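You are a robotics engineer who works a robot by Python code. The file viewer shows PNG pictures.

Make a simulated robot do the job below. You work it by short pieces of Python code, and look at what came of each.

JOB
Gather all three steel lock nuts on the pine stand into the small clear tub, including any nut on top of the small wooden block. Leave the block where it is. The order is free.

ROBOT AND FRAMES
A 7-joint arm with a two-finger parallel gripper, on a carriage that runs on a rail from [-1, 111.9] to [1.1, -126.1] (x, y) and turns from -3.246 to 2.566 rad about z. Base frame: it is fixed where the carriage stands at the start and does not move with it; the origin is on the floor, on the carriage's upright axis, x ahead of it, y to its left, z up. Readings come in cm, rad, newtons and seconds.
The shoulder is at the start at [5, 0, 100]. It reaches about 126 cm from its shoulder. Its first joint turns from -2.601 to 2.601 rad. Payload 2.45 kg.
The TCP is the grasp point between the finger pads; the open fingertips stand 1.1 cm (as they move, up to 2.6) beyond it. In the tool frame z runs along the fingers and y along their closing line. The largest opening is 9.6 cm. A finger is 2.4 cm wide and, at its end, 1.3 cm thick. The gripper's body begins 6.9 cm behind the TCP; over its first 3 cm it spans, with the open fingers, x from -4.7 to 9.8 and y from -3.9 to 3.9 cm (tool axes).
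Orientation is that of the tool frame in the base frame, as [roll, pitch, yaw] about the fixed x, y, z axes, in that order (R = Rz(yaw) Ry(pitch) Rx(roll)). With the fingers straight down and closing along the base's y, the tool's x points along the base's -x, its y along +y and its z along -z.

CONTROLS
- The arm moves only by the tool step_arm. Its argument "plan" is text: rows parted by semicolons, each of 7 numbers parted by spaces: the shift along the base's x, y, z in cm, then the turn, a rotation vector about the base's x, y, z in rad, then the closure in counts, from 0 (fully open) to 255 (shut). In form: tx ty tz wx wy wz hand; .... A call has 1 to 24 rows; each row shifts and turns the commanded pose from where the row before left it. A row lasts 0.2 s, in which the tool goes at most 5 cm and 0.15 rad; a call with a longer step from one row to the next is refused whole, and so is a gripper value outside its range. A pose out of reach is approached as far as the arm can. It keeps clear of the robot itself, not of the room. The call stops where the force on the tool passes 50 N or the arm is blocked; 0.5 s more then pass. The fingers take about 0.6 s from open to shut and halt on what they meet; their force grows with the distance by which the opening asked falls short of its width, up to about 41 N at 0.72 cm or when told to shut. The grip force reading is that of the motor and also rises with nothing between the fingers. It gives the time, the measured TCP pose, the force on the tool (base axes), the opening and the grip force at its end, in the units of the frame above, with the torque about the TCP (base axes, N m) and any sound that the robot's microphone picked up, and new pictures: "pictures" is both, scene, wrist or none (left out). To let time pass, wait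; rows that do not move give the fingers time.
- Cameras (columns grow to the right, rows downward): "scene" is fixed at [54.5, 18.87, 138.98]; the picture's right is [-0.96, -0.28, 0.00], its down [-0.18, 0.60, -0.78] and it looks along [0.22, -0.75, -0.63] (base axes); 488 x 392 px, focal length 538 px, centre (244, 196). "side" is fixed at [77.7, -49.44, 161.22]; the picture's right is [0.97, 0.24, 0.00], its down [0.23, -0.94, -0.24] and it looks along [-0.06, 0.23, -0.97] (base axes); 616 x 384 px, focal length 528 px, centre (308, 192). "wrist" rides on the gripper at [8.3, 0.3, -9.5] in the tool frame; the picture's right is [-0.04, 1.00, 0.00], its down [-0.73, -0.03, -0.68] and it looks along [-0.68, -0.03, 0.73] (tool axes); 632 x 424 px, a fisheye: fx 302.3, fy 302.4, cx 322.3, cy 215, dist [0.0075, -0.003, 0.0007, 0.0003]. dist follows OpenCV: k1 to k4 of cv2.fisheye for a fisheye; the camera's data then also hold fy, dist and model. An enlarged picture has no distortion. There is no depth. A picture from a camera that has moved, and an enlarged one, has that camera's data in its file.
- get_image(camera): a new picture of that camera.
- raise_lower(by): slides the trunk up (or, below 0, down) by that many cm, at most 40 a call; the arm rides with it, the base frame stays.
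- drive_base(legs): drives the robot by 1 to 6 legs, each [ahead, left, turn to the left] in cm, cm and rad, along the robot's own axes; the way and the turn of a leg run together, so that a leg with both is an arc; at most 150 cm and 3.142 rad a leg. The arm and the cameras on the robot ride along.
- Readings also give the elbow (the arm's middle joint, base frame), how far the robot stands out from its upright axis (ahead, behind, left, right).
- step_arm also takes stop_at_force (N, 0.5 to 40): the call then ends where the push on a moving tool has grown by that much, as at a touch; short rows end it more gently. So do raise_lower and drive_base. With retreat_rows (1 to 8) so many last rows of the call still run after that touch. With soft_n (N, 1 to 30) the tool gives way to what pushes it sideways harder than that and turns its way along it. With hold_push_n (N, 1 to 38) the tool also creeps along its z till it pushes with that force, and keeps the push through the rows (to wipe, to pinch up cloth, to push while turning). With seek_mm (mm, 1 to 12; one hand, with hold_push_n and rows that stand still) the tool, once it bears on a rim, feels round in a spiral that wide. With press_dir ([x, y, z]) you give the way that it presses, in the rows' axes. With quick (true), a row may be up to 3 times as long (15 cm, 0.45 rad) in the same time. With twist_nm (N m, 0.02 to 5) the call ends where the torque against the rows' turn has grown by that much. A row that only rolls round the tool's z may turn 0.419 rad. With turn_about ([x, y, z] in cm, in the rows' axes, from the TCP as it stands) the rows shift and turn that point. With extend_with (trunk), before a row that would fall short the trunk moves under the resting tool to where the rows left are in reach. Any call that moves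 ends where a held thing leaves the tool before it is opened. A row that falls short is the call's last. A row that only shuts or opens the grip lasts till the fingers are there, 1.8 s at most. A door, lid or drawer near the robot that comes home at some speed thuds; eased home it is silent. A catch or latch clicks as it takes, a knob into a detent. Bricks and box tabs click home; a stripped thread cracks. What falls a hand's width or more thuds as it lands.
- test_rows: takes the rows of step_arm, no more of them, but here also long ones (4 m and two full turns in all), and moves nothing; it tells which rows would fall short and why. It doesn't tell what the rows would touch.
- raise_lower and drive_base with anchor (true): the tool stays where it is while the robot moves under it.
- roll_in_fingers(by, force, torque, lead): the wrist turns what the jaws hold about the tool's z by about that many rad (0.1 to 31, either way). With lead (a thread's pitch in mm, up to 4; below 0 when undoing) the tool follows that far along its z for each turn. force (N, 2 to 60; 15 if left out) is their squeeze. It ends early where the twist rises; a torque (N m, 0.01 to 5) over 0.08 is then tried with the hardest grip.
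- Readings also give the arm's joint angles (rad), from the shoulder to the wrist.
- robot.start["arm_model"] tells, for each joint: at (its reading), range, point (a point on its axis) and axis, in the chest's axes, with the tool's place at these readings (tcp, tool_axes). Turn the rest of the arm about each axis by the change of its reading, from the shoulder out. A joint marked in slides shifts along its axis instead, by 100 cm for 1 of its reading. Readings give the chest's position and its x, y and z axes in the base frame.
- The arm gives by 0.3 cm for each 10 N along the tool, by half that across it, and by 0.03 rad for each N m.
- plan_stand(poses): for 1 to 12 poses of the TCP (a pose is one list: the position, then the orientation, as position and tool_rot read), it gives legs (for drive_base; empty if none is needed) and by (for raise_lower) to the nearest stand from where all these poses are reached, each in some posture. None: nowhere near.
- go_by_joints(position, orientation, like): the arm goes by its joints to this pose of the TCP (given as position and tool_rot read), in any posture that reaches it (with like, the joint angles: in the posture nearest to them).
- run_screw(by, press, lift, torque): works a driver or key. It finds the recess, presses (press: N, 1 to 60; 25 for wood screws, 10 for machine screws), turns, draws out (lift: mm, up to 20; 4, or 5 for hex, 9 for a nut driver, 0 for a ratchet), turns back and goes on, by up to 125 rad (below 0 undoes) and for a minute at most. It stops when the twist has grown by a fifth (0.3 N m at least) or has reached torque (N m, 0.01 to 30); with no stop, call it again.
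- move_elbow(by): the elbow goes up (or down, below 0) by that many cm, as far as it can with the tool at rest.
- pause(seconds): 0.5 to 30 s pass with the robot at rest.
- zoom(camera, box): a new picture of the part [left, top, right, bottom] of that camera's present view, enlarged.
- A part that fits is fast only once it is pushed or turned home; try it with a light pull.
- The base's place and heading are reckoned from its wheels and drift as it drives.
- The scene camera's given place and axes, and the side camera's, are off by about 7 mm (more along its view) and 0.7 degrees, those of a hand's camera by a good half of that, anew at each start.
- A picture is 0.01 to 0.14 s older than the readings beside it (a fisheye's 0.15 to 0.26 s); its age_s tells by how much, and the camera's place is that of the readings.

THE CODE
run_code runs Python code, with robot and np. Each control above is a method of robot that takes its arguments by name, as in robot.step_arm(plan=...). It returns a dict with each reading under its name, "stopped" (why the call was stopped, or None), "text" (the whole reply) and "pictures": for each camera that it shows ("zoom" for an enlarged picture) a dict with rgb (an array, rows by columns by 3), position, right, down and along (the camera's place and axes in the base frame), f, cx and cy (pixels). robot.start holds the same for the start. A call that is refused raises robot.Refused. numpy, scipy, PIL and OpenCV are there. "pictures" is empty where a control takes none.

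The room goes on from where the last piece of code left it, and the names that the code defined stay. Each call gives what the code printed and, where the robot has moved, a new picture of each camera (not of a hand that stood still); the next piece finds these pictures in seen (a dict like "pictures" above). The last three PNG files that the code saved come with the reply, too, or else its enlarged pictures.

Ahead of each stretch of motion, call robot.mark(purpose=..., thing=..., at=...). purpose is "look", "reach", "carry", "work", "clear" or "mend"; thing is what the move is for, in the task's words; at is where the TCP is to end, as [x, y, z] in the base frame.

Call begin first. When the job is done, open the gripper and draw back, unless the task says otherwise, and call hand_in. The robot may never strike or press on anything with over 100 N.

Request:
begin()

```text
The code runs in /workdir/runs/start0.
time: 0.0
position: [65.99, -38.04, 96.8]
tool_rot: [3.141, -0.001, 3.14]
wrist_force: [-0.3, -0.1, -0.2]
wrist_torque: [-0.02, -0.02, 0.01]
width: 9.6
grasp_force: 0.0
joint angles: [0.559, 1.822, 0.108, 0.173, 0.0, -1.822, -0.557]
elbow: [57.77, -32.76, 115.61]
trunk travel left (down, up): [-50.5, 20.5]
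robot x, y, heading: [-0.04, 0.09, 0.001]
stands out: [71.0, 26.7, 133.0, 147.2]
chest position: [-0.16, 0.04, 100.03]
chest axes: [[1.0, 0.0, 0.0], [0.0, 1.0, 0.0], [0.0, 0.0, 1.0]]
at 0 s; pictures: scene, wrist, side
```

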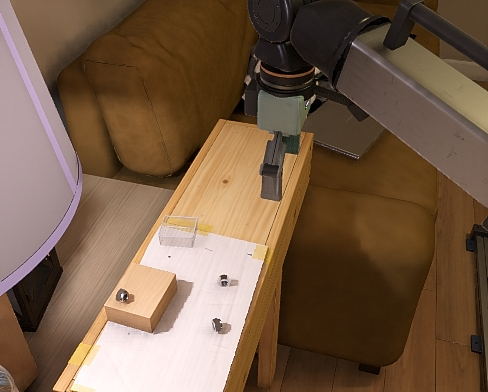

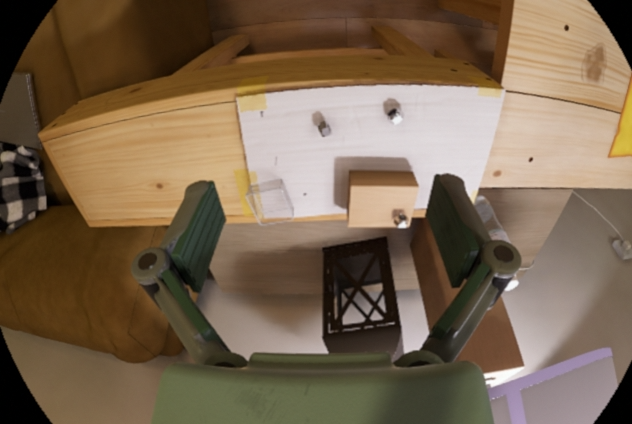

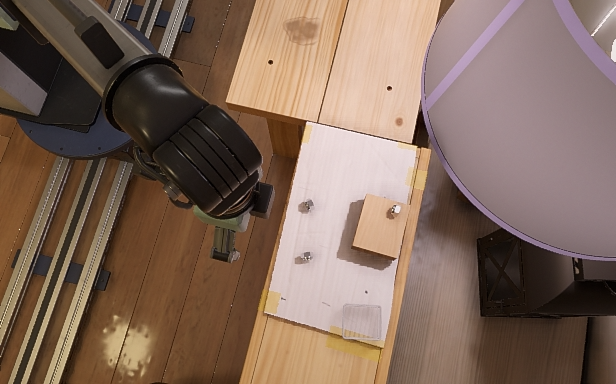

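```python
import numpy as np, cv2
from PIL import Image
print({k:v for k,v in robot.start.items() if k not in('pictures','text')})
for k,p in robot.start['pictures'].items():
    print(k,{a:b for a,b in p.items() if a!='rgb'})
z1=robot.zoom(camera='scene',box=[90,200,290,360])
z2=robot.zoom(camera='side',box=[270,180,440,360])
z3=robot.zoom(camera='wrist',box=[230,80,440,240])
for z in (z1,z2,z3):
    p=z['pictures']['zoom'];print(p['rgb'].shape,{a:b for a,b in p.items() if a!='rgb'})
```

```text
{'stopped': None, 'time': 0.0, 'position': [65.99, -38.04, 96.8], 'tool_rot': [3.141, -0.001, 3.14], 'wrist_force': [-0.3, -0.1, -0.2], 'wrist_torque': [-0.02, -0.02, 0.01], 'width': 9.6, 'grasp_force': 0.0, 'joint angles': [0.559, 1.822, 0.108, 0.173, 0.0, -1.822, -0.557], 'elbow': [57.77, -32.76, 115.61], 'trunk travel left (down, up)': [-50.5, 20.5], 'robot x, y, heading': [-0.04, 0.09, 0.001], 'stands out': [71.0, 26.7, 133.0, 147.2], 'chest position': [-0.16, 0.04, 100.03], 'chest axes': [[1.0, 0.0, 0.0], [0.0, 1.0, 0.0], [0.0, 0.0, 1.0]], 'arm_model': {'at': [0.55763, 1.8216, 0.10838, 0.17296, 0.0, -1.82143, -0.55624], 'range': [[-2.56563, 2.56563], [0.66323, 2.40855], [0.0, 0.29671], [0.0, 0.29671], [-2.86234, 2.86234], [-2.00713, 2.00713], [-3.00197, 3.00197]], 'point': [[5.0, 0.0, -13.0], [5.0, 0.0, 0.0], [41.85, -22.98, 11.13], [57.72, -32.88, 15.92], [57.72, -32.88, 15.92], [65.94, -38.0, 18.4], [65.94, -38.0, 11.9]], 'axis': [[0.0, 0.0, -1.0], [-0.5292, -0.8485, 0.0], [0.8219, -0.5126, 0.2482], [0.8219, -0.5126, 0.2482], [0.8219, -0.5126, 0.2482], [-0.5292, -0.8485, 0.0], [0.0002, -0.0001, -1.0]], 'slides': [False, False, True, True, False, False, False], 'tcp': [65.94, -38.01, -3.26], 'tool_axes': [[-1.0, 0.0014, -0.0002], [0.0014, 1.0, -0.0001], [0.0002, -0.0001,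 -1.0]]}}
scene {'position': array([ 54.5 ,  18.87, 138.98]), 'right': array([-0.9601, -0.2797,  0.    ]), 'down': array([-0.1752,  0.6012, -0.7796]), 'along': array([ 0.2181, -0.7485, -0.6262]), 'f': 538.5, 'cx': 244.0, 'cy': 196.0, 'age_s': 0.039}
wrist {'position': array([ 57.54, -37.63, 106.19]), 'right': array([4.140e-02, 9.991e-01, 1.000e-04]), 'down': array([ 0.7336, -0.0306,  0.6789]), 'along': array([ 0.6783, -0.028 , -0.7342]), 'f': 302.3, 'cx': 322.3, 'cy': 215.0, 'fy': 302.4, 'dist': array([ 0.0075, -0.003 ,  0.0007,  0.0003]), 'model': 'fisheye', 'age_s': 0.206}
side {'position': array([ 77.7 , -49.44, 161.22]), 'right': array([0.9712, 0.2381, 0.    ]), 'down': array([ 0.2311, -0.9425, -0.2415]), 'along': array([-0.0575,  0.2345, -0.9704]), 'f': 527.5, 'cx': 308.0, 'cy': 192.0, 'age_s': 0.044}
(392, 488, 3) {'position': array([ 54.5 ,  18.87, 138.98]), 'right': array([-0.9601, -0.2797,  0.    ]), 'down': array([-0.1752,  0.6012, -0.7796]), 'along': array([ 0.2181, -0.7485, -0.6262]), 'f': 1314.0, 'cx': 375.8, 'cy': -9.0, 'age_s': 0.039}
(384, 616, 3) {'position': array([ 77.7 , -49.44, 161.22]), 'right': array([0.9712, 0.2381, 0.    ]), 'down': array([ 0.2311, -0.9425, -0.2415]), 'along': array([-0.0575,  0.2345, -0.9704]), 'f': 1125.4, 'cx': 207.7, 'cy': 25.6, 'age_s': 0.044}
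(632, 632, 3) {'position': array([ 57.54, -37.63, 106.19]), 'right': array([4.140e-02, 9.991e-01, 1.000e-04]), 'down': array([ 0.7336, -0.0306,  0.6789]), 'along': array([ 0.6783, -0.028 , -0.7342]), 'f': 811.1, 'cx': 274.2, 'cy': 485.6, 'age_s': 0.206}
at 0 s; pictures: 002_zoom.png, 003_zoom.png, 004_zoom.png
```

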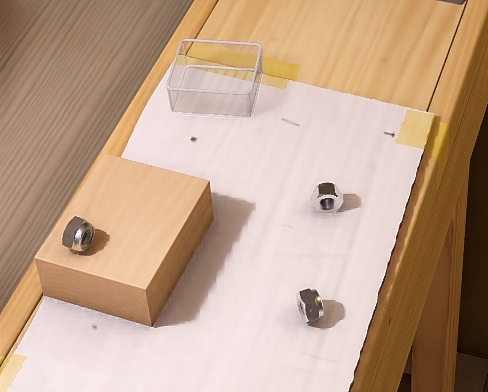

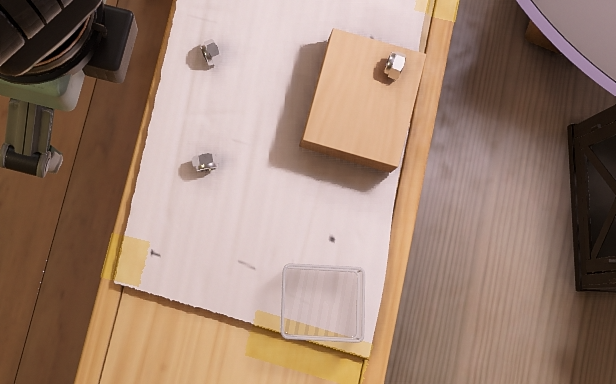

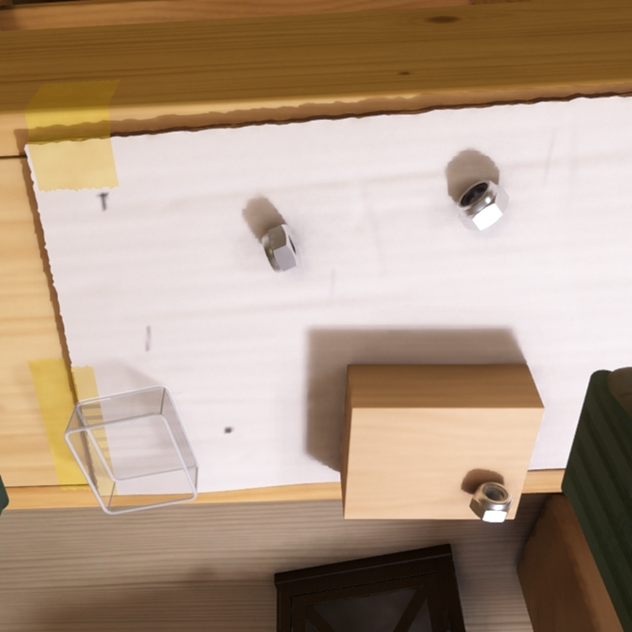

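```python
from scipy.spatial.transform import Rotation as Rot
def ray(p,u,v):
    if p.get('model')=='fisheye':
        K=np.array([[p['f'],0,p['cx']],[0,p['fy'],p['cy']],[0,0,1.]])
        x,y=cv2.fisheye.undistortPoints(np.array([[[u,v]]],float),K,np.array(p['dist'],float))[0,0]
    else:
        x=(u-p['cx'])/p['f'];y=(v-p['cy'])/p['f']
    d=x*np.array(p['right'])+y*np.array(p['down'])+np.array(p['along'])
    return np.array(p['position'],float),d/np.linalg.norm(d)
def proj(p,X):
    d=np.array(X,float)-p['position'];c=np.array([d@p['right'],d@p['down'],d@p['along']])
    if p.get('model')=='fisheye':
        K=np.array([[p['f'],0,p['cx']],[0,p['fy'],p['cy']],[0,0,1.]])
        return cv2.fisheye.projectPoints(c.reshape(1,1,3),np.zeros(3),np.zeros(3),K,np.array(p['dist'],float))[0][0,0]
    return np.array([p['cx']+p['f']*c[0]/c[2],p['cy']+p['f']*c[1]/c[2]])
def tri(rays):
    A=np.zeros((3,3));b=np.zeros(3)
    for o,d in rays:
        M=np.eye(3)-np.outer(d,d);A+=M;b+=M@o
    X=np.linalg.solve(A,b)
    return X,[float(np.linalg.norm(np.cross(X-o,d))) for o,d in rays]
def onz(r,z):
    o,d=r;return o+d*(z-o[2])/d[2]
np.set_printoptions(precision=3,suppress=True)
Z=[z['pictures']['zoom'] for z in (z1,z2,z3)]
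pts={'A':[(327,197),(204,162),(280,247)],'B':[(310,305),(210,54),(482,205)],'C':[(79,234),(395,66),(490,502)],
'dot':[(193,139),(332,238.5),(228,430)],'tee':[(390,133.5),(155,254),(103.5,200)],
'blk1':[(209,180),(303,141),(352,407)],'blk2':[(147,289),(333,28),(543,406)],'blk3':[(35,258),(425,53),(516,519)],'blk4':[(107,154),(398,168),(343,518)]}
for k,v in pts.items():
    rs=[ray(p,*uv) for p,uv in zip(Z,v)]
    print(k,tri(rs),tri(rs[:2])[0],tri(rs[1:])[0],tri([rs[0],rs[2]])[0])
S=robot.start['pictures']
def zoomat(cam,uv,h):
    return robot.zoom(camera=cam,box=[int(uv[0]-h),int(uv[1]-h),int(uv[0]+h),int(uv[1]+h)])['pictures']['zoom']
ZN={}
rows=[]
for k in 'ABC':
    row=[]
    for i,c in enumerate(['scene','side','wrist']):
        o,d=ray(Z[i],*pts[k][i])
        uv=proj(S[c],o+50*d)
        z=zoomat(c,uv,20);ZN[k,c]=z
        cu=proj(z,o+50*d)
        print(k,c,z['rgb'].shape,z['f'],cu)
        im=z['rgb'];H,W=im.shape[:2];m=min(H,W)
        im=im[(H-m)//2:(H-m)//2+m,(W-m)//2:(W-m)//2+m]
        row.append(cv2.resize(im,(400,400),interpolation=cv2.INTER_CUBIC))
    rows.append(np.hstack(row))
Image.fromarray(np.vstack(rows)).save('nuts.png')
```

```text
A (array([ 74.664, -38.485,  72.039]), [0.18215812870660994, 0.31722008220690084, 0.45687781730645893]) [ 74.772 -38.776  71.969] [ 74.827 -38.371  71.122] [ 74.37  -38.094  72.64 ]
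B (array([ 72.994, -29.715,  72.031]), [0.08270955498220879, 0.45510191810516726, 0.5037610152002243]) [ 73.115 -30.078  71.655] [ 73.103 -29.562  71.492] [ 72.731 -29.366  72.59 ]
C (array([ 87.415, -28.077,  75.795]), [0.130563333556158, 0.4002207411926832, 0.48364698252576344]) [ 87.583 -28.398  75.572] [ 87.519 -27.957  75.461] [ 87.108 -27.775  76.197]
dot (array([ 85.915, -41.827,  71.106]), [0.2454100754940989, 0.30583993674371596, 0.5034034693624518]) [ 86.011 -42.118  71.145] [ 86.147 -41.744  70.355] [ 85.51  -41.389  71.693]
tee (array([ 72.557, -46.339,  71.07 ]), [0.2740543710690555, 0.3217487369331457, 0.5016817355231322]) [ 72.633 -46.64   71.098] [ 72.792 -46.348  69.813] [ 72.116 -45.647  72.075]
blk1 (array([ 81.775, -35.346,  74.781]), [0.20210817443027532, 0.3881523394849221, 0.5394046256614176]) [ 81.914 -35.697  74.675] [ 81.984 -35.193  74.078] [ 81.393 -34.954  75.34 ]
blk2 (array([ 82.074, -26.036,  74.77 ]), [0.1240874984504063, 0.37798803092996763, 0.46499560825282366]) [ 82.244 -26.33   74.555] [ 82.222 -25.85   74.292] [ 81.769 -25.786  75.179]
blk3 (array([ 89.613, -26.226,  74.917]), [0.12773990676067923, 0.4436467721871592, 0.5122242447647954]) [ 89.806 -26.565  74.634] [ 89.685 -26.124  74.645] [ 89.299 -25.909  75.332]
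blk4 (array([ 89.322, -35.653,  74.785]), [0.1840429423753006, 0.37641189739535136, 0.5148608717166906]) [ 89.451 -35.996  74.664] [ 89.557 -35.523  74.254] [ 88.881 -35.264  75.305]
A scene (392, 488, 3) 5277.4 [253.611 199.993]
A side (384, 616, 3) 5064.2 [310.524 201.261]
A wrist (632, 632, 3) 2357.6 [318.63  323.227]
B scene (392, 488, 3) 5277.4 [244.151 202.536]
B side (384, 616, 3) 5064.2 [308.705 195.244]
B wrist (632, 632, 3) 2357.6 [313.785 323.764]
C scene (392, 488, 3) 5277.4 [247.309 201.53 ]
C side (384, 616, 3) 5064.2 [315.548 201.276]
C wrist (632, 632, 3) 2357.6 [320.12  322.911]
at 0 s; pictures: nuts.png
```

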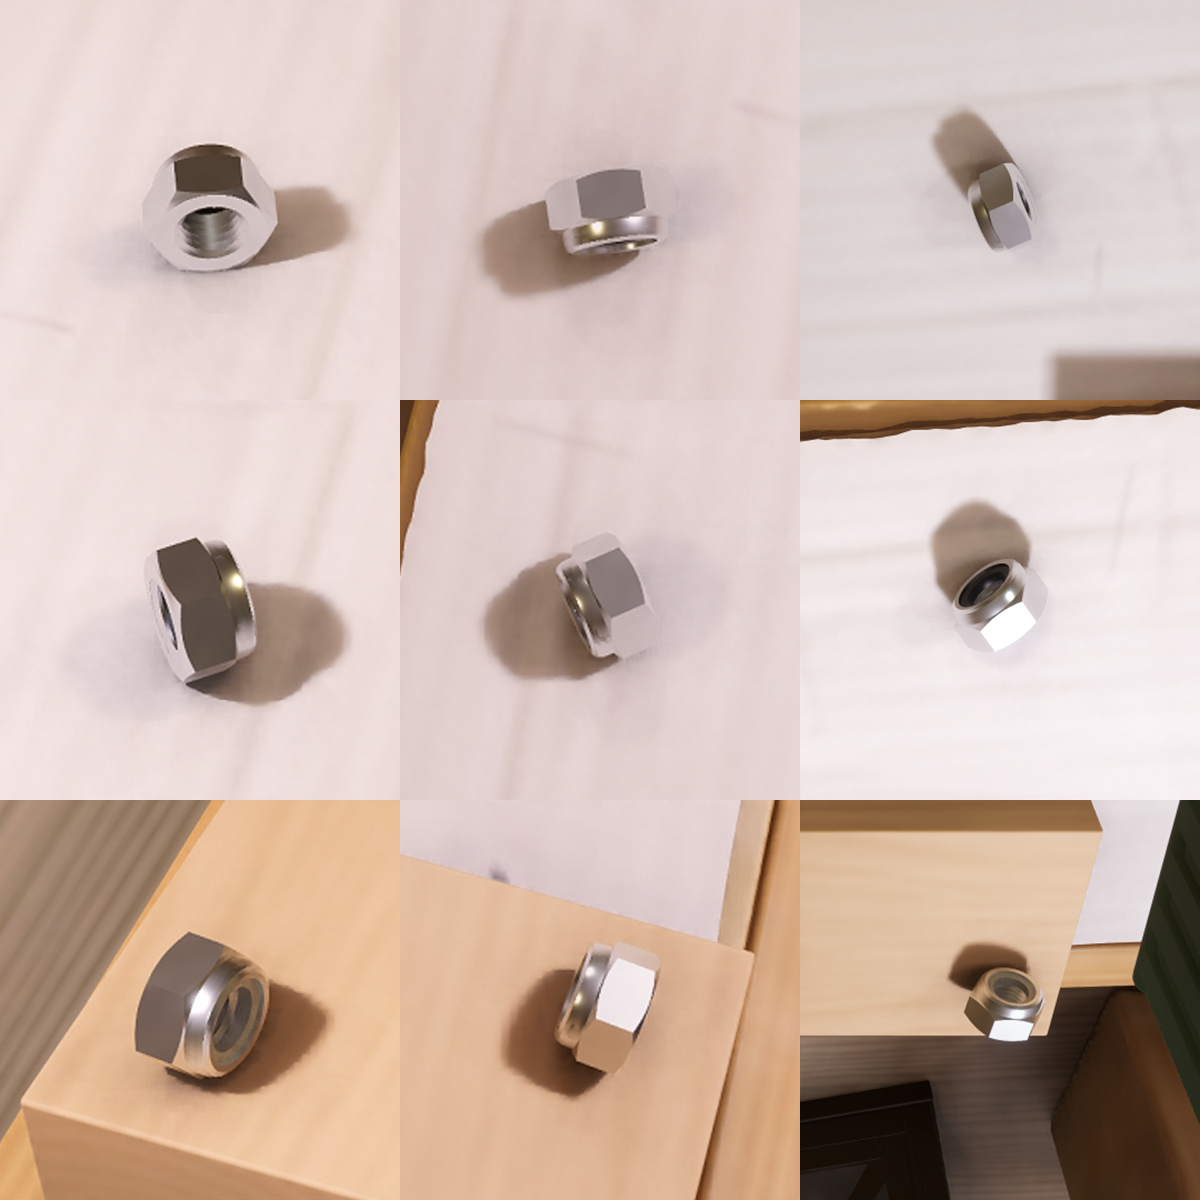

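```python
from scipy.optimize import least_squares
sp=[(422,75),(423,110),(438,157),(480,212),(540,247),(600,258),(439,20)]
cp=[(83,180),(73,217),(50,252),(0,295)]
def res(q):
    r=[]
    for c,P in(('side',sp),('scene',cp)):
        for uv in P:
            X=onz(ray(S[c],*uv),q[2]);r.append(np.hypot(X[0]-q[0],X[1]-q[1])-q[3])
    return r
s=least_squares(res,[105,-30,110,20]);print(s.x,s.fun)
ZT={}
ZT['scene']=zoomat('scene',(179,231),28);ZT['side']=zoomat('side',(362,322),30);ZT['wrist']=zoomat('wrist',(271,202),30)
for k,v in ZT.items():
    Image.fromarray(cv2.resize(v['rgb'],None,fx=2,fy=2,interpolation=cv2.INTER_CUBIC)).save(f'tub_{k}.png')
```

```text
[104.662 -14.454 100.324  20.392] [-0.038 -0.012  0.051  0.178  0.059 -0.121  0.087 -0.06  -0.19  -0.015
  0.06 ]
at 0 s; pictures: tub_scene.png, tub_side.png, tub_wrist.png
```

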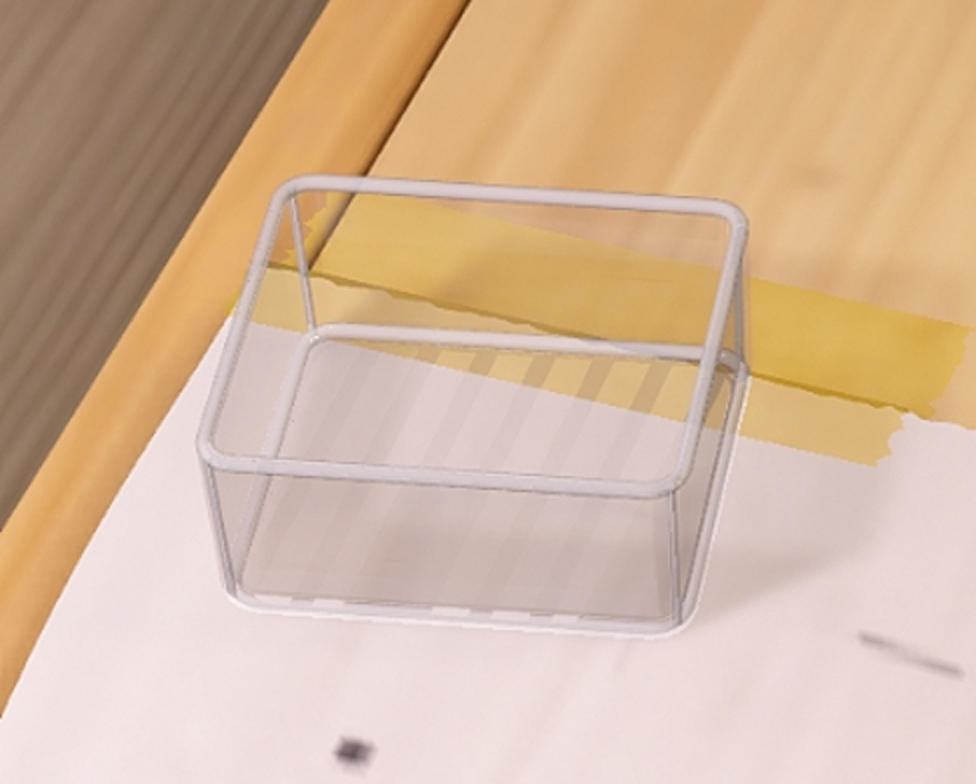

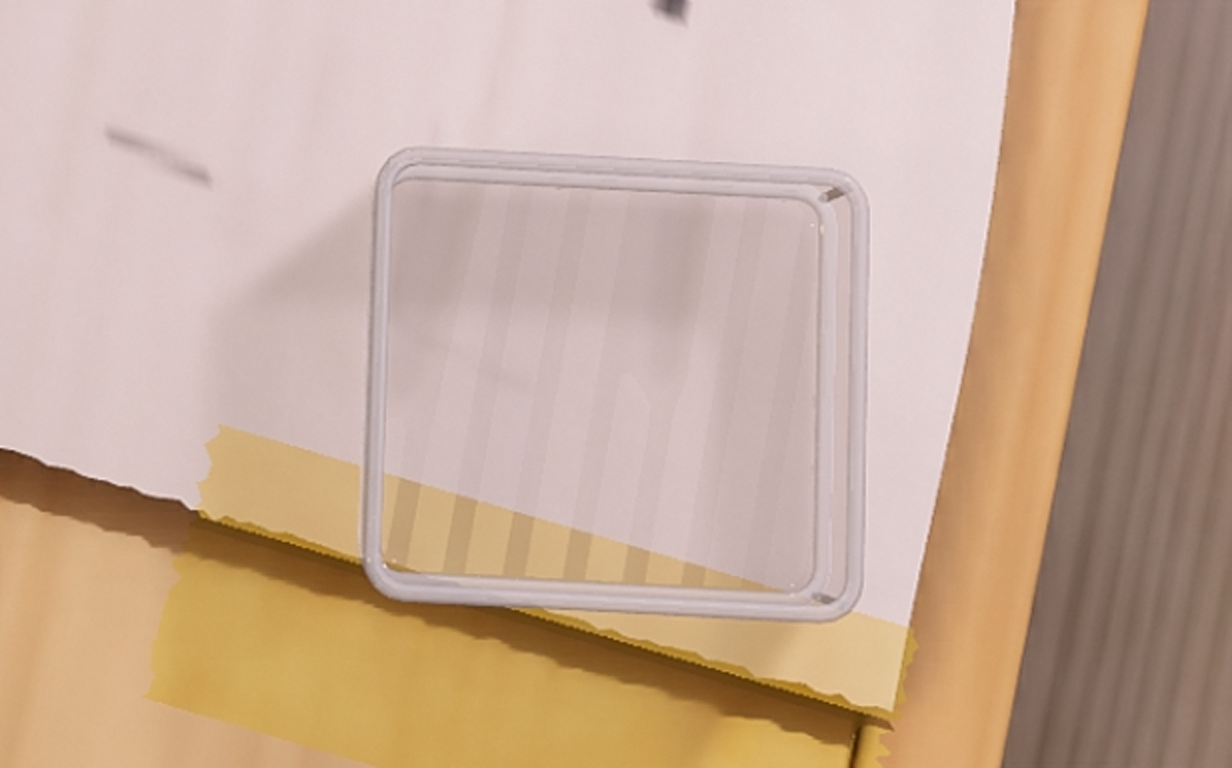

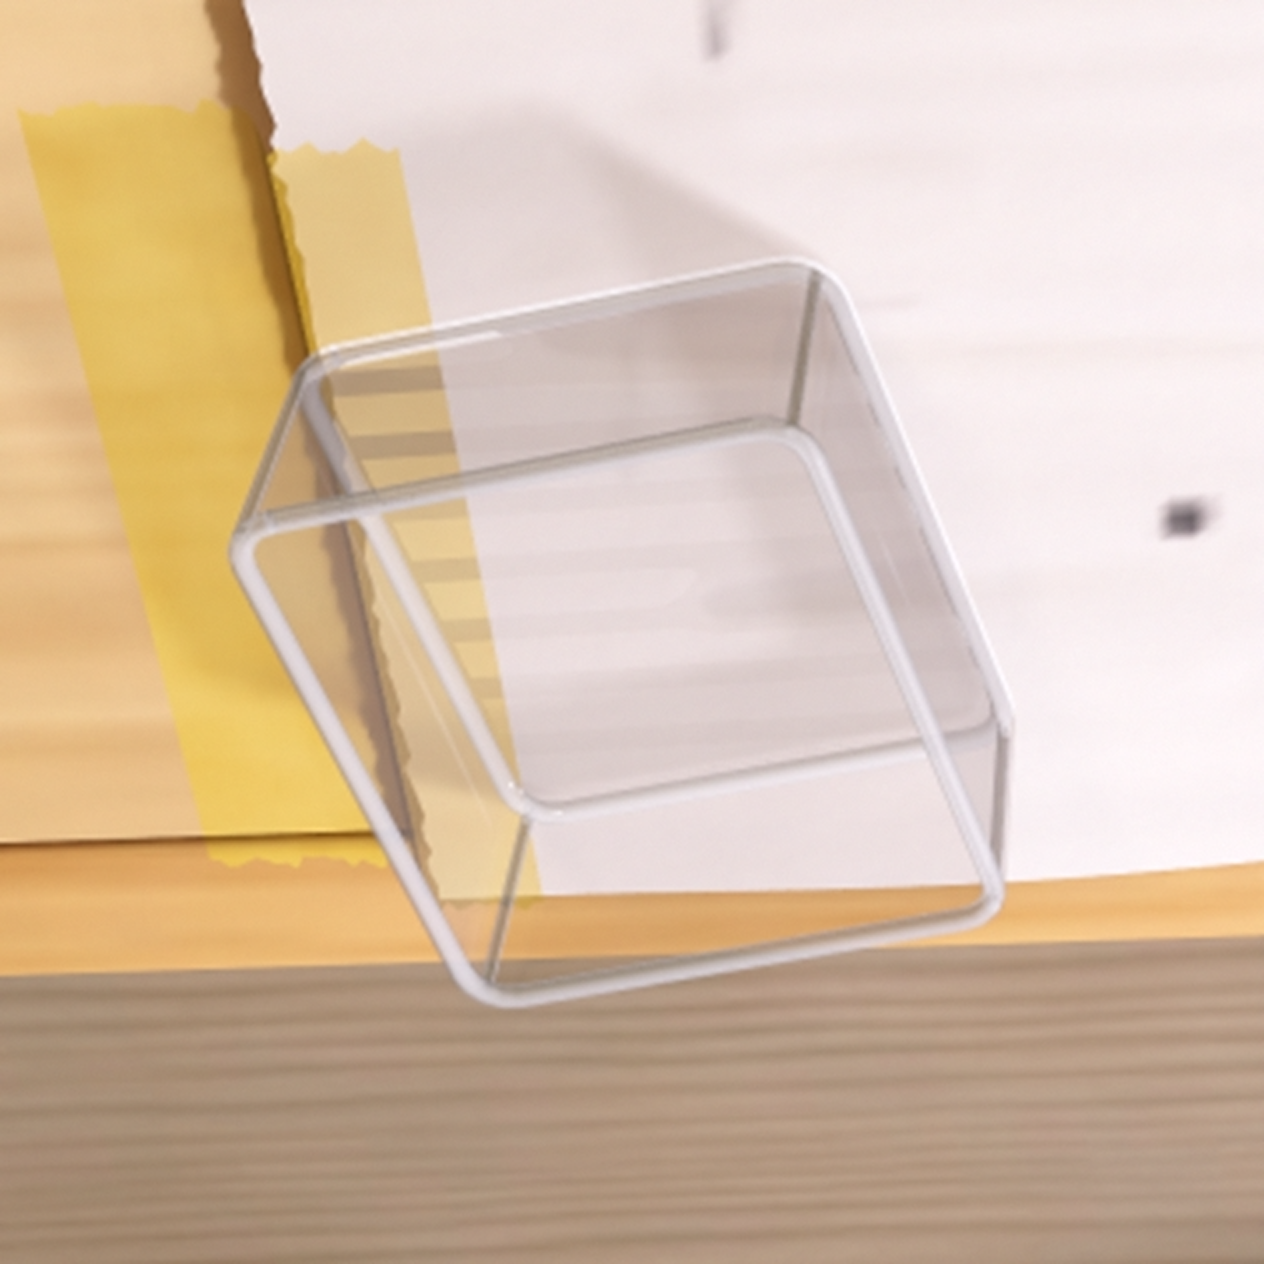

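```python
def isect(a,b,c,d):
    l1=np.cross([*a,1],[*b,1]);l2=np.cross([*c,1],[*d,1]);p=np.cross(l1,l2);return p[:2]/p[2]
# rim lines: +y side, +x side, -y side, -x side
L={'scene':[((240,465),(640,488)),((210,425),(272,210)),((320,183),(700,205)),((738,240),(690,460))],
   'side':[((430,157),(820,175)),((860,220),(854,570)),((420,594),(810,612)),((382,200),(372,550))],
   'wrist':[((825,480),(985,860)),((540,993),(960,918)),((248,580),(460,960)),((280,522),(750,431))]}
TC={}
for i in range(4):
    rs=[]
    for c in L:
        uv=(isect(*L[c][i],*L[c][(i+1)%4]))/2
        TC[i,c]=uv
        rs.append(ray(ZT[c],*uv))
    print(i,tri(rs))
g1=robot.zoom(camera='scene',box=[225,80,345,210])['pictures']['zoom']
g2=robot.zoom(camera='side',box=[170,170,300,275])['pictures']['zoom']
g3=robot.zoom(camera='wrist',box=[120,120,540,424])['pictures']['zoom']
for n,g in (('g1',g1),('g2',g2),('g3',g3)):
    im=cv2.resize(g['rgb'],None,fx=2,fy=2,interpolation=cv2.INTER_CUBIC)
    P0=np.array(robot.start['position'])
    for sx in(-1.2,1.2):
        for sy in(-6.1,-4.8,4.8,6.1):
            u=proj(g,P0+[sx,sy,-1.1])*2
            cv2.circle(im,(int(u[0]),int(u[1])),3,(255,0,0),-1)
    Image.fromarray(im).save(n+'.png')
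```

```text
0 (array([ 88.494, -43.649,  73.737]), [0.25551969364562743, 0.3109385676546097, 0.518248116142557])
1 (array([ 89.559, -48.893,  73.746]), [0.3099771263120811, 0.30547926685558296, 0.5551458132997236])
2 (array([ 83.589, -50.114,  73.748]), [0.2903301841818371, 0.2669428728995234, 0.510237326454504])
3 (array([ 82.503, -44.824,  73.787]), [0.26112229927498926, 0.3281677598218767, 0.5289219210480837])
at 0 s; pictures: g1.png, g2.png, g3.png
```

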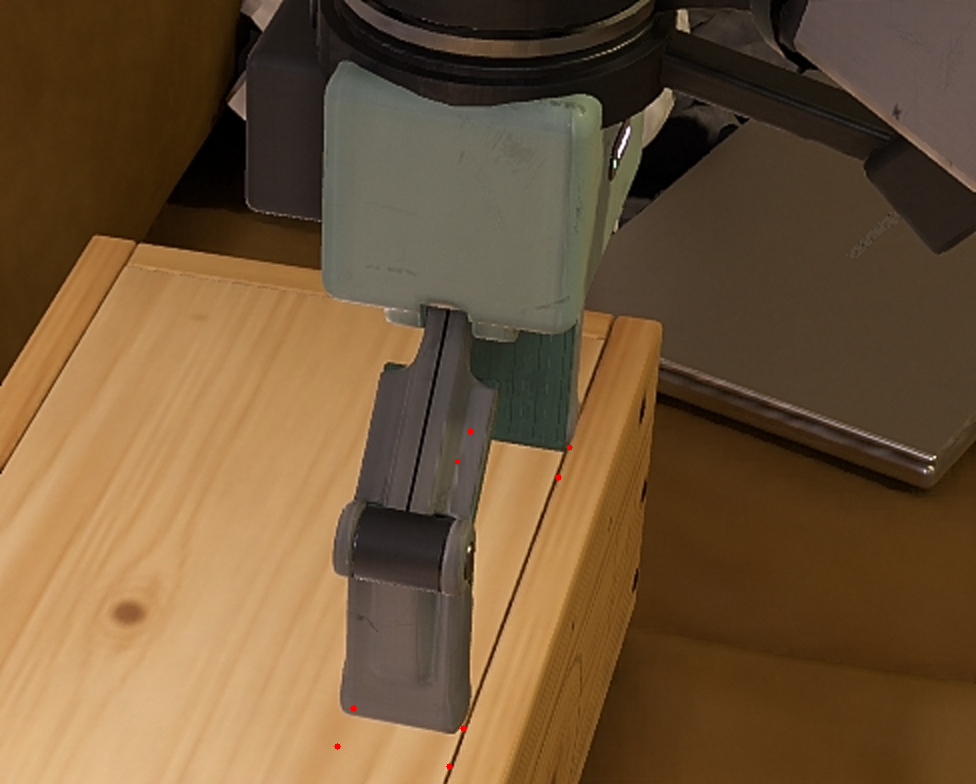

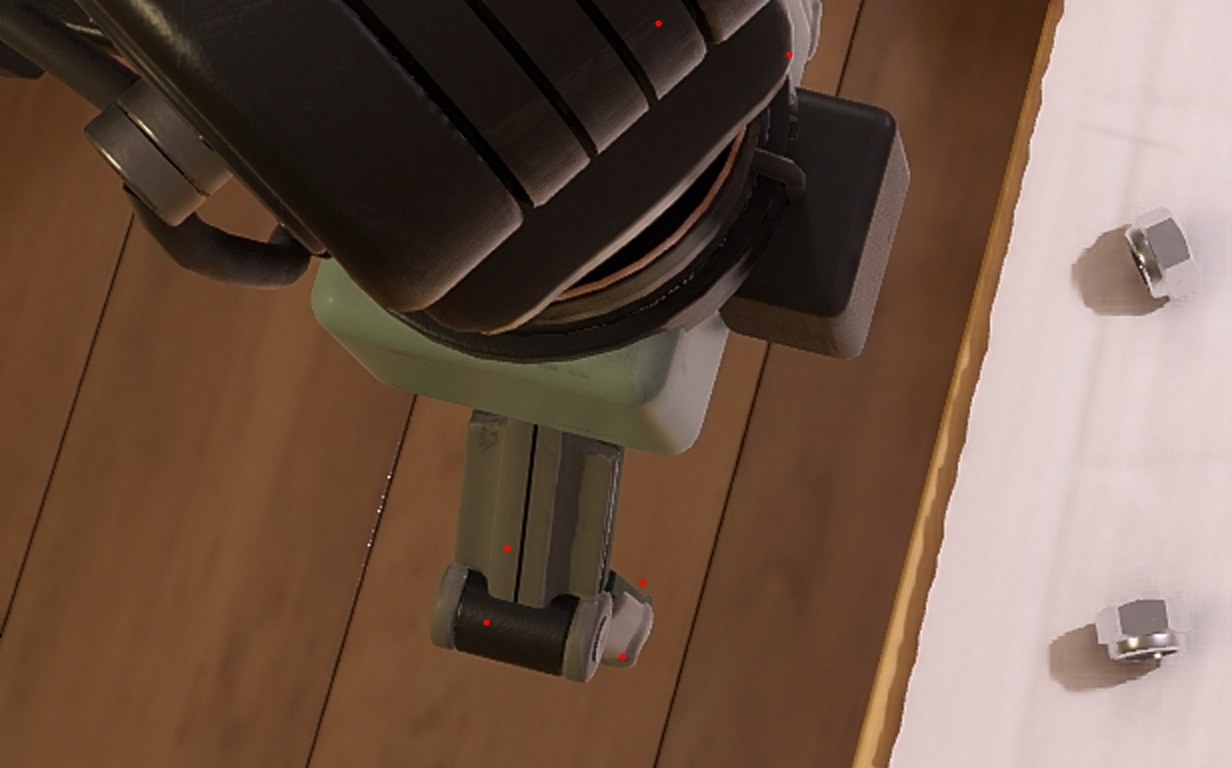

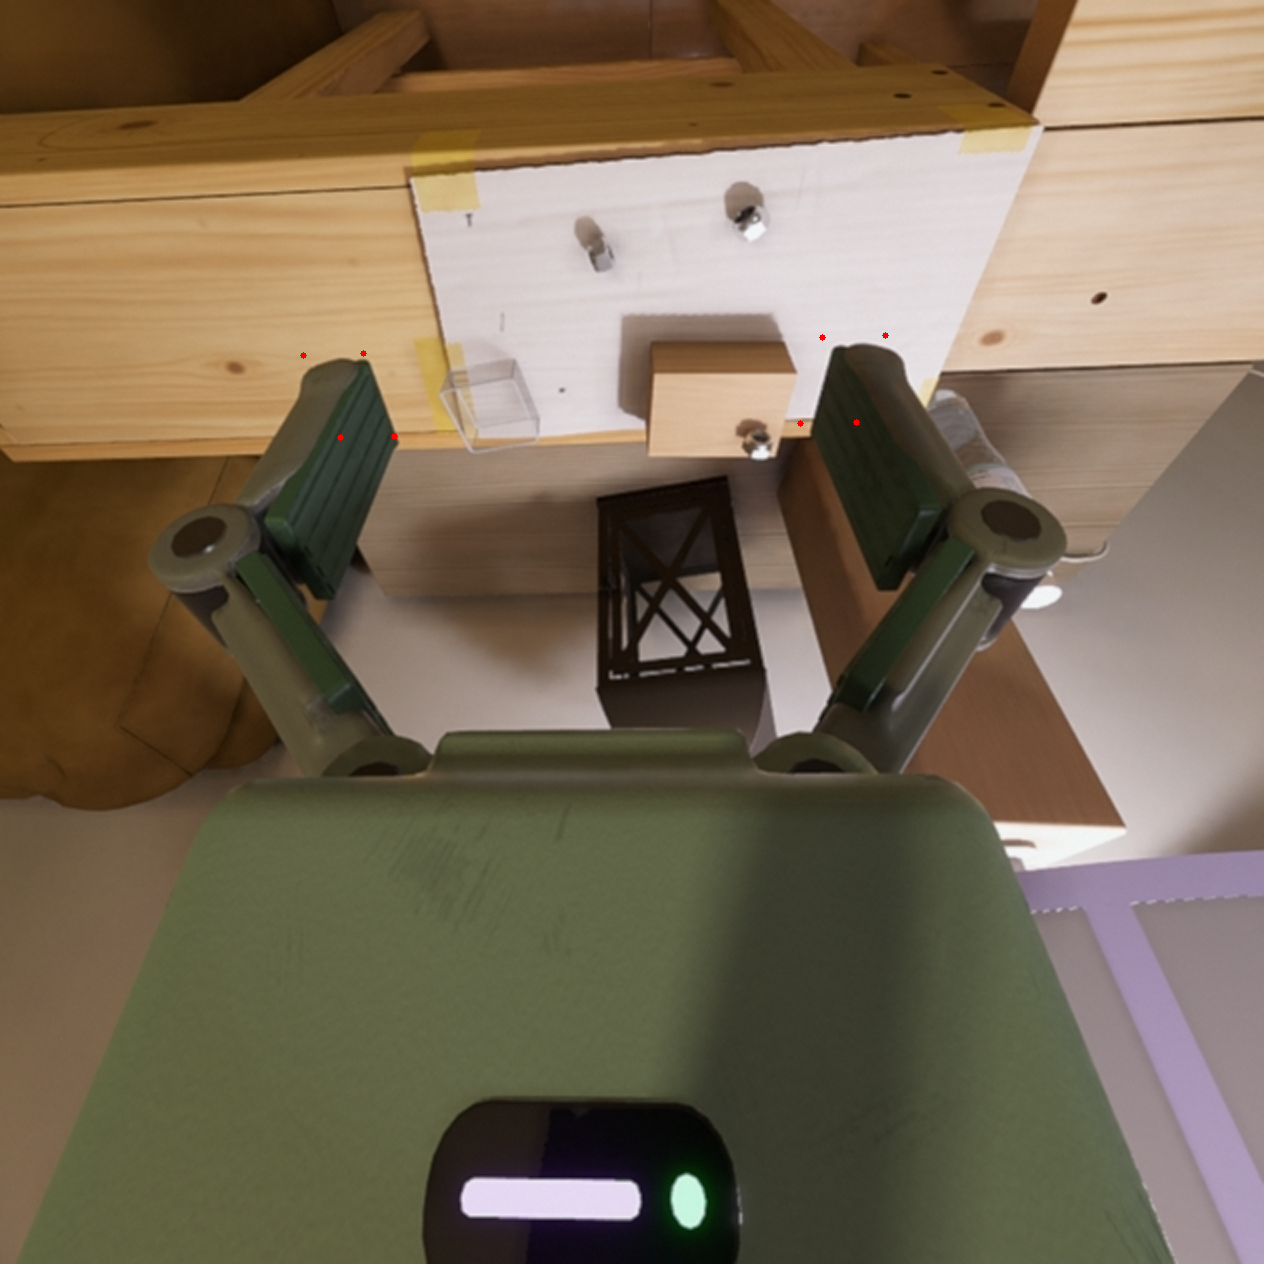

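```python
def tile2uv(z,t):
    H,W=z['rgb'].shape[:2];m=min(H,W);t=np.array(t,float)
    return t*m/400+[(W-m)//2,(H-m)//2]
top={('A','scene'):[(175,158),(240,155),(243,191),(174,195)],('A','side'):[(178,177),(240,171),(245,208),(182,217)],('A','wrist'):[(196,209),(212,202),(229,237),(212,246)],
('B','side'):[(183,162),(212,217),(246,200),(218,147)],('C','side'):[(210,166),(195,223),(233,233),(248,175)],
('B','scene'):[(158,149),(182,203),(219,190),(196,138)],('C','scene'):[(189,132),(153,178),(189,194),(223,146)],
('B','wrist'):[(183,228),(219,204),(235,227),(196,252)],('C','wrist'):[(192,218),(231,221),(231,238),(192,236)]}
OBS=[] # name, cam, pic, uv, sigma(rad)
for (k,c),t in top.items():
    uv=tile2uv(ZN[k,c],t);OBS.append((k,c,ZN[k,c],uv.mean(0),0.0004 if c!='wrist' else 0.0012))
    zt=76.7 if k=='C' else 73
    X=np.array([onz(ray(ZN[k,c],*u),zt) for u in uv]);e=(X[1]-X[0]+X[2]-X[3])/2;f=(X[3]-X[0]+X[2]-X[1])/2
    print(k,c,np.linalg.norm(e).round(2),np.linalg.norm(f).round(2),(np.degrees(np.arctan2(e[1],e[0]))+90)%180,np.degrees(np.arctan2(f[1],f[0]))%180)
for (i,c),uv in TC.items(): OBS.append((f'T{i}',c,ZT[c],uv,0.0004 if c!='wrist' else 0.0012))
for k in ['dot','tee','blk1','blk2','blk3','blk4']:
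    for i,c in enumerate(['scene','side','wrist']): OBS.append((k,c,Z[i],np.array(pts[k][i],float),0.001 if c!='wrist' else 0.0016))
CI={'scene':0,'side':1,'wrist':2}
def corr(p,c,q):
    e=q[6*CI[c]:6*CI[c]+6];M=np.array([p['right'],p['down'],p['along']]).T
    M2=M@Rot.from_rotvec(e[3:]).as_matrix();o=dict(p)
    o.update(position=np.array(p['position'])+M@e[:3],right=M2[:,0],down=M2[:,1],along=M2[:,2]);return o
P0=np.array(robot.start['position']);R0=Rot.from_euler('xyz',robot.start['tool_rot'])
# finger pad tip corners: (cam,pic,uv,P,R,sx,y,zname)
FOBS=[('wrist',g3,np.array([366,361])/2,P0,R0,1,-4.8,0),('wrist',g3,np.array([398,441])/2,P0,R0,-1,-4.8,0),
      ('wrist',g3,np.array([833,347])/2,P0,R0,1,4.8,0),('wrist',g3,np.array([811,430])/2,P0,R0,-1,4.8,0),
      ('scene',g1,np.array([565,451])/2,P0,R0,1,-4.8,0)]
def BA(verbose=True):
    names=sorted({o[0] for o in OBS});X0=[tri([ray(o[2],*o[3]) for o in OBS if o[0]==n])[0] for n in names]
    def f(q):
        X=dict(zip(names,q[22:].reshape(-1,3)));r=[]
        for n,c,p,uv,s in OBS: r+=list((proj(corr(p,c,q),X[n])-uv)/p['f']/s)
        for c,p,uv,P,R,sx,y,zi in FOBS: r+=list((proj(corr(p,c,q),P+R.apply([sx*q[18],y,q[19+zi]]))-uv)/p['f']/(0.004 if c=='wrist' else 0.001))
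        for c,i in CI.items():
            k=0.55 if c=='wrist' else 1
            r+=list(q[6*i:6*i+3]/(k*np.array([.45,.45,.8])))+list(q[6*i+3:6*i+6]/(k*0.008))
        r+=[(q[18]-1.1)/0.1,(q[19]-1.05)/0.1,(q[20]-2.4)/0.2,(q[21]-2.55)/0.1]
        r+=[(X['dot'][2]-X['tee'][2])/0.05]+[(X[f'blk{i}'][2]-X['blk1'][2])/0.05 for i in(2,3,4)]+[(X['A'][2]-X['B'][2])/0.03]
        return np.array(r)
    s=least_squares(f,np.r_[np.zeros(18),1.1,1.1,2.4,2.55,np.ravel(X0)],loss='soft_l1',f_scale=2)
    C=np.sqrt(np.diag(np.linalg.inv(s.jac.T@s.jac)))
    X=dict(zip(names,s.x[22:].reshape(-1,3)))
    if verbose:
        print('rms',np.sqrt(np.mean(s.fun**2)),'max',np.abs(s.fun).max(),np.abs(s.fun).argmax());print(s.x[:18].reshape(3,6),s.x[18:22])
        for n,c in zip(names,C[22:].reshape(-1,3)):print(n,X[n],c)
    return s.x,X
Q,X=BA()
wp=[(1020,878),(1100,866),(1180,857),(1260,851)]
def res(q):
    r=[]
    for c,pic,P in(('side',S['side'],sp),('scene',S['scene'],cp),('wrist',g3,np.array(wp)/2)):
        for uv in P:
            t=np.linspace(0,2*np.pi,3000);o,d=ray(corr(pic,c,Q),*uv)
            C=np.c_[q[0]+q[3]*np.cos(t),q[1]+q[3]*np.sin(t),q[2]+0*t]
            r.append(np.linalg.norm(np.cross(C-o,d),axis=1).min())
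    return r
s=least_squares(res,[104.7,-14.5,100.3,20.4],diff_step=1e-3);print(s.x,s.fun);LAMP=s.x
```

```text
A scene 1.1 0.81 110.26199752866572 109.09188858655224
A side 1.05 0.65 110.62329839756941 110.46233239024173
A wrist 0.45 1.02 25.454943475946322 21.065778608681764
B side 1.07 0.66 40.96672849601939 39.18715832795594
C side 1.0 0.64 177.28304418640244 179.30123810008956
B scene 1.07 0.6 37.982223722235574 38.17085571604255
C scene 1.0 0.65 174.89708730704945 169.23848804471655
B wrist 0.97 0.72 35.43104076334504 35.18773898550288
C wrist 1.11 0.7 172.55504583792387 8.073908404323493
rms 0.4063783051527481 max 1.0101627297102842 36
[[-0.133  0.111  0.642 -0.006  0.    -0.003]
 [-0.053 -0.331 -0.233  0.003 -0.001 -0.004]
 [-0.096 -0.108  0.157  0.    -0.004 -0.001]] [1.152 1.029 2.4   2.55 ]
A [ 74.594 -38.06   72.668] [0.158 0.102 0.313]
B [ 73.036 -29.363  72.677] [0.151 0.11  0.313]
C [ 87.378 -27.81   76.434] [0.255 0.13  0.287]
T0 [ 88.399 -43.414  73.39 ] [0.266 0.136 0.32 ]
T1 [ 89.468 -48.671  73.385] [0.277 0.166 0.326]
T2 [ 83.497 -49.892  73.402] [0.228 0.167 0.322]
T3 [ 82.411 -44.609  73.443] [0.218 0.134 0.316]
blk1 [ 81.652 -35.105  74.501] [0.213 0.111 0.305]
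blk2 [ 81.955 -25.81   74.492] [0.219 0.14  0.306]
blk3 [ 89.538 -25.974  74.528] [0.283 0.15  0.308]
blk4 [ 89.208 -35.41   74.493] [0.277 0.126 0.308]
dot [ 85.817 -41.607  70.751] [0.258 0.138 0.349]
tee [ 72.456 -46.133  70.75 ] [0.153 0.143 0.349]
[104.217 -13.908 100.438  20.338] [0.138 0.118 0.045 0.122 0.081 0.029 0.041 0.042 0.056 0.102 0.127 0.22
 0.075 0.044 0.126]
at 0 s; pictures: none, as the robot has not moved
```

```python
from scipy.interpolate import PchipInterpolator
from scipy.spatial.transform import Slerp
last=robot.start
def pose(): return np.array(last['position'],float),Rot.from_euler('xyz',last['tool_rot'])
def Rd(close_deg,tilt=0):
    # fingers down, closing along close_deg; tilt about the closing line
    return Rot.from_euler('z',close_deg-90,degrees=True)*Rot.from_matrix(np.diag([-1.,1,-1]))*Rot.from_euler('y',tilt,degrees=True)
def cnt(w): return int(round(np.clip(255*(1-w/9.6),0,255)))
def bez(P,t):
    P=[np.array(p,float)[None]*np.ones((len(t),1)) for p in P]
    while len(P)>1: P=[a*(1-t[:,None])+b*t[:,None] for a,b in zip(P,P[1:])]
    return P[0]
def path(ctrl,R1,g0,g1=None,rspan=(0,1),gspan=(0,0.7),v=3.5,w=0.135,nmin=3):
    p0,Rs=pose();g1=g0 if g1 is None else g1
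    t=np.linspace(0,1,600);B=bez([p0]+list(ctrl),t)
    rv=(R1*Rs.inv()).as_rotvec();a=np.clip((t-rspan[0])/(rspan[1]-rspan[0]),0,1);a=0.5*a+0.5*a*a*(3-2*a)
    c=np.r_[0,np.cumsum(np.maximum(np.linalg.norm(np.diff(B,axis=0),axis=1)/v,np.diff(a)*np.linalg.norm(rv)/w))]
    n=nmin
    while True:
        k=np.arange(n);wt=np.minimum(1,np.minimum((k+0.8)/2.2,(n-k-0.35)/2.6))
        if wt.sum()>=c[-1]:break
        n+=1
    s=np.r_[0,np.cumsum(wt)]/wt.sum()*c[-1];tt=np.interp(s,c,t);PP=bez([p0]+list(ctrl),tt);aa=np.interp(tt,t,a)
    gg=g0+(g1-g0)*np.clip((tt-gspan[0])/(gspan[1]-gspan[0]),0,1)
    rows=[[*(PP[i+1]-PP[i]),*(rv*(aa[i+1]-aa[i])),int(round(gg[i+1]))] for i in range(n)]
    return rows,PP,[Rot.from_rotvec(rv*x)*Rs for x in aa]
def txt(rows): return '; '.join(' '.join(f'{x:.4f}' for x in r[:6])+f' {int(r[6])}' for r in rows)
def go(rows,**k):
    global last
    last=robot.step_arm(plan=txt(rows),**k);print(last['text']);return last
def axis(d): return np.array([np.cos(np.radians(d)),np.sin(np.radians(d)),0])
gB=X['B']-0.2*axis(39);pre=np.r_[gB[:2],78.0]
rows,PP,RR=path([pre+[0,0,8],pre],Rd(39),0,cnt(3.4),rspan=(0,0.9))
print(len(rows),PP);print(robot.test_rows(plan=txt(rows))['text'])
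robot.mark(purpose='reach',thing='steel lock nut on the stand',at=[float(gB[0]),float(gB[1]),74.0])
go(rows);
```

```text
10 [[ 65.99  -38.04   96.8  ]
 [ 66.521 -37.381  95.955]
 [ 67.685 -35.936  94.004]
 [ 69.019 -34.282  91.548]
 [ 70.069 -32.978  89.362]
 [ 70.907 -31.939  87.365]
 [ 71.603 -31.075  85.41 ]
 [ 72.188 -30.349  83.354]
 [ 72.671 -29.749  80.874]
 [ 72.863 -29.511  78.822]
 [ 72.881 -29.489  78.   ]]
every row is in reach
time: 2.5
position: [72.99, -29.41, 77.79]
tool_rot: [-3.138, -0.002, 2.252]
wrist_force: [0.4, -0.3, -0.1]
wrist_torque: [0.02, 0.05, 0.0]
width: 3.55
grasp_force: 0.1
joint angles: [0.408, 1.564, 0.11, 0.171, -0.003, -1.566, 0.482]
elbow: [63.96, -25.39, 99.25]
joints allow a turn about the tool's z of: [2.443, -3.491]
trunk travel left (down, up): [-50.5, 20.5]
robot x, y, heading: [-0.04, 0.09, 0.001]
stands out: [77.8, 26.7, 133.0, 147.2]
chest position: [-0.16, 0.04, 100.03]
chest axes: [[1.0, 0.0, 0.0], [0.0, 1.0, 0.0], [0.0, 0.0, 1.0]]
at 3 s; pictures: scene, wrist, side
```

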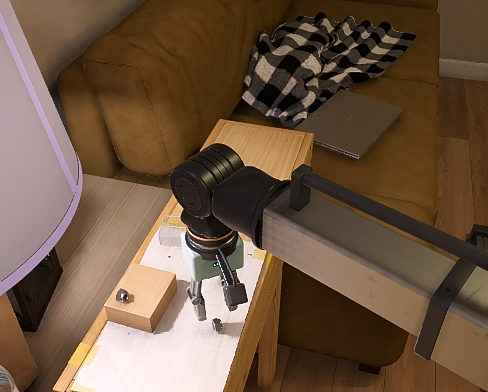

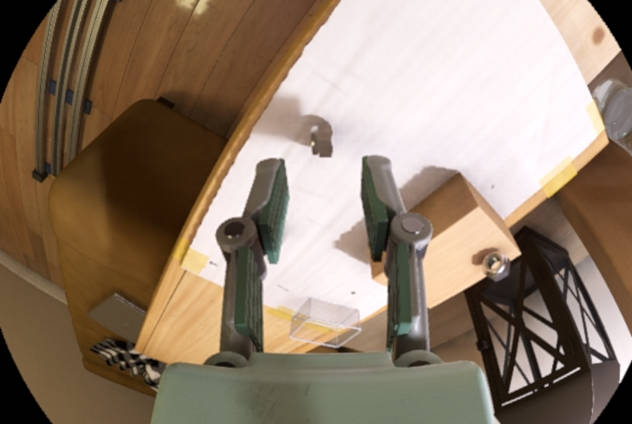

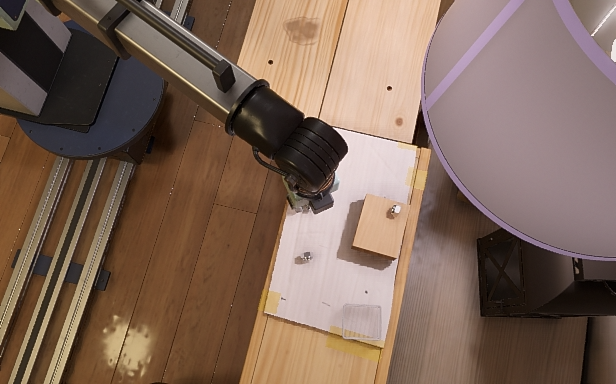

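```python
def zm(cam,box,name,marks=(),k=2):
    r=robot.zoom(camera=cam,box=[int(b) for b in box]);g=r['pictures']['zoom']
    im=cv2.resize(g['rgb'],None,fx=k,fy=k,interpolation=cv2.INTER_CUBIC)
    for m in marks:
        u=proj(corr(g,cam,Q),m)*k
        if np.all(np.abs(u)<5000): cv2.circle(im,(int(round(u[0])),int(round(u[1]))),2,(255,0,0),-1)
    Image.fromarray(im).save(name+'.png');return g
def tips(zt=2.4):
    P,R=pose();w=last['width']/2
    return [P+R.apply([sx*1.15,sy*w,zt]) for sx in(-1,1) for sy in(-1,1)]
r=robot.get_image(camera='wrist');print(r['text'],r.keys(),r['pictures']['wrist']['position'],seen['wrist']['position'])
P1,R1=pose();print(R1.inv().apply(seen['wrist']['position']-P1),R0.inv().apply(S['wrist']['position']-P0))
M=list(X.values())+tips()
h1=zm('wrist',[250,95,400,245],'h1',M)
h2=zm('wrist',[190,160,540,370],'h2',M)
h3=zm('scene',[170,260,270,340],'h3',M)
```

```text
taken dict_keys(['stopped', 'text', 'taken', 'pictures']) [ 67.94 -22.74  87.37] [ 67.94 -22.74  87.37]
[ 8.381  0.243 -9.564] [ 8.46   0.402 -9.381]
at 3 s; pictures: h1.png, h2.png, h3.png
```

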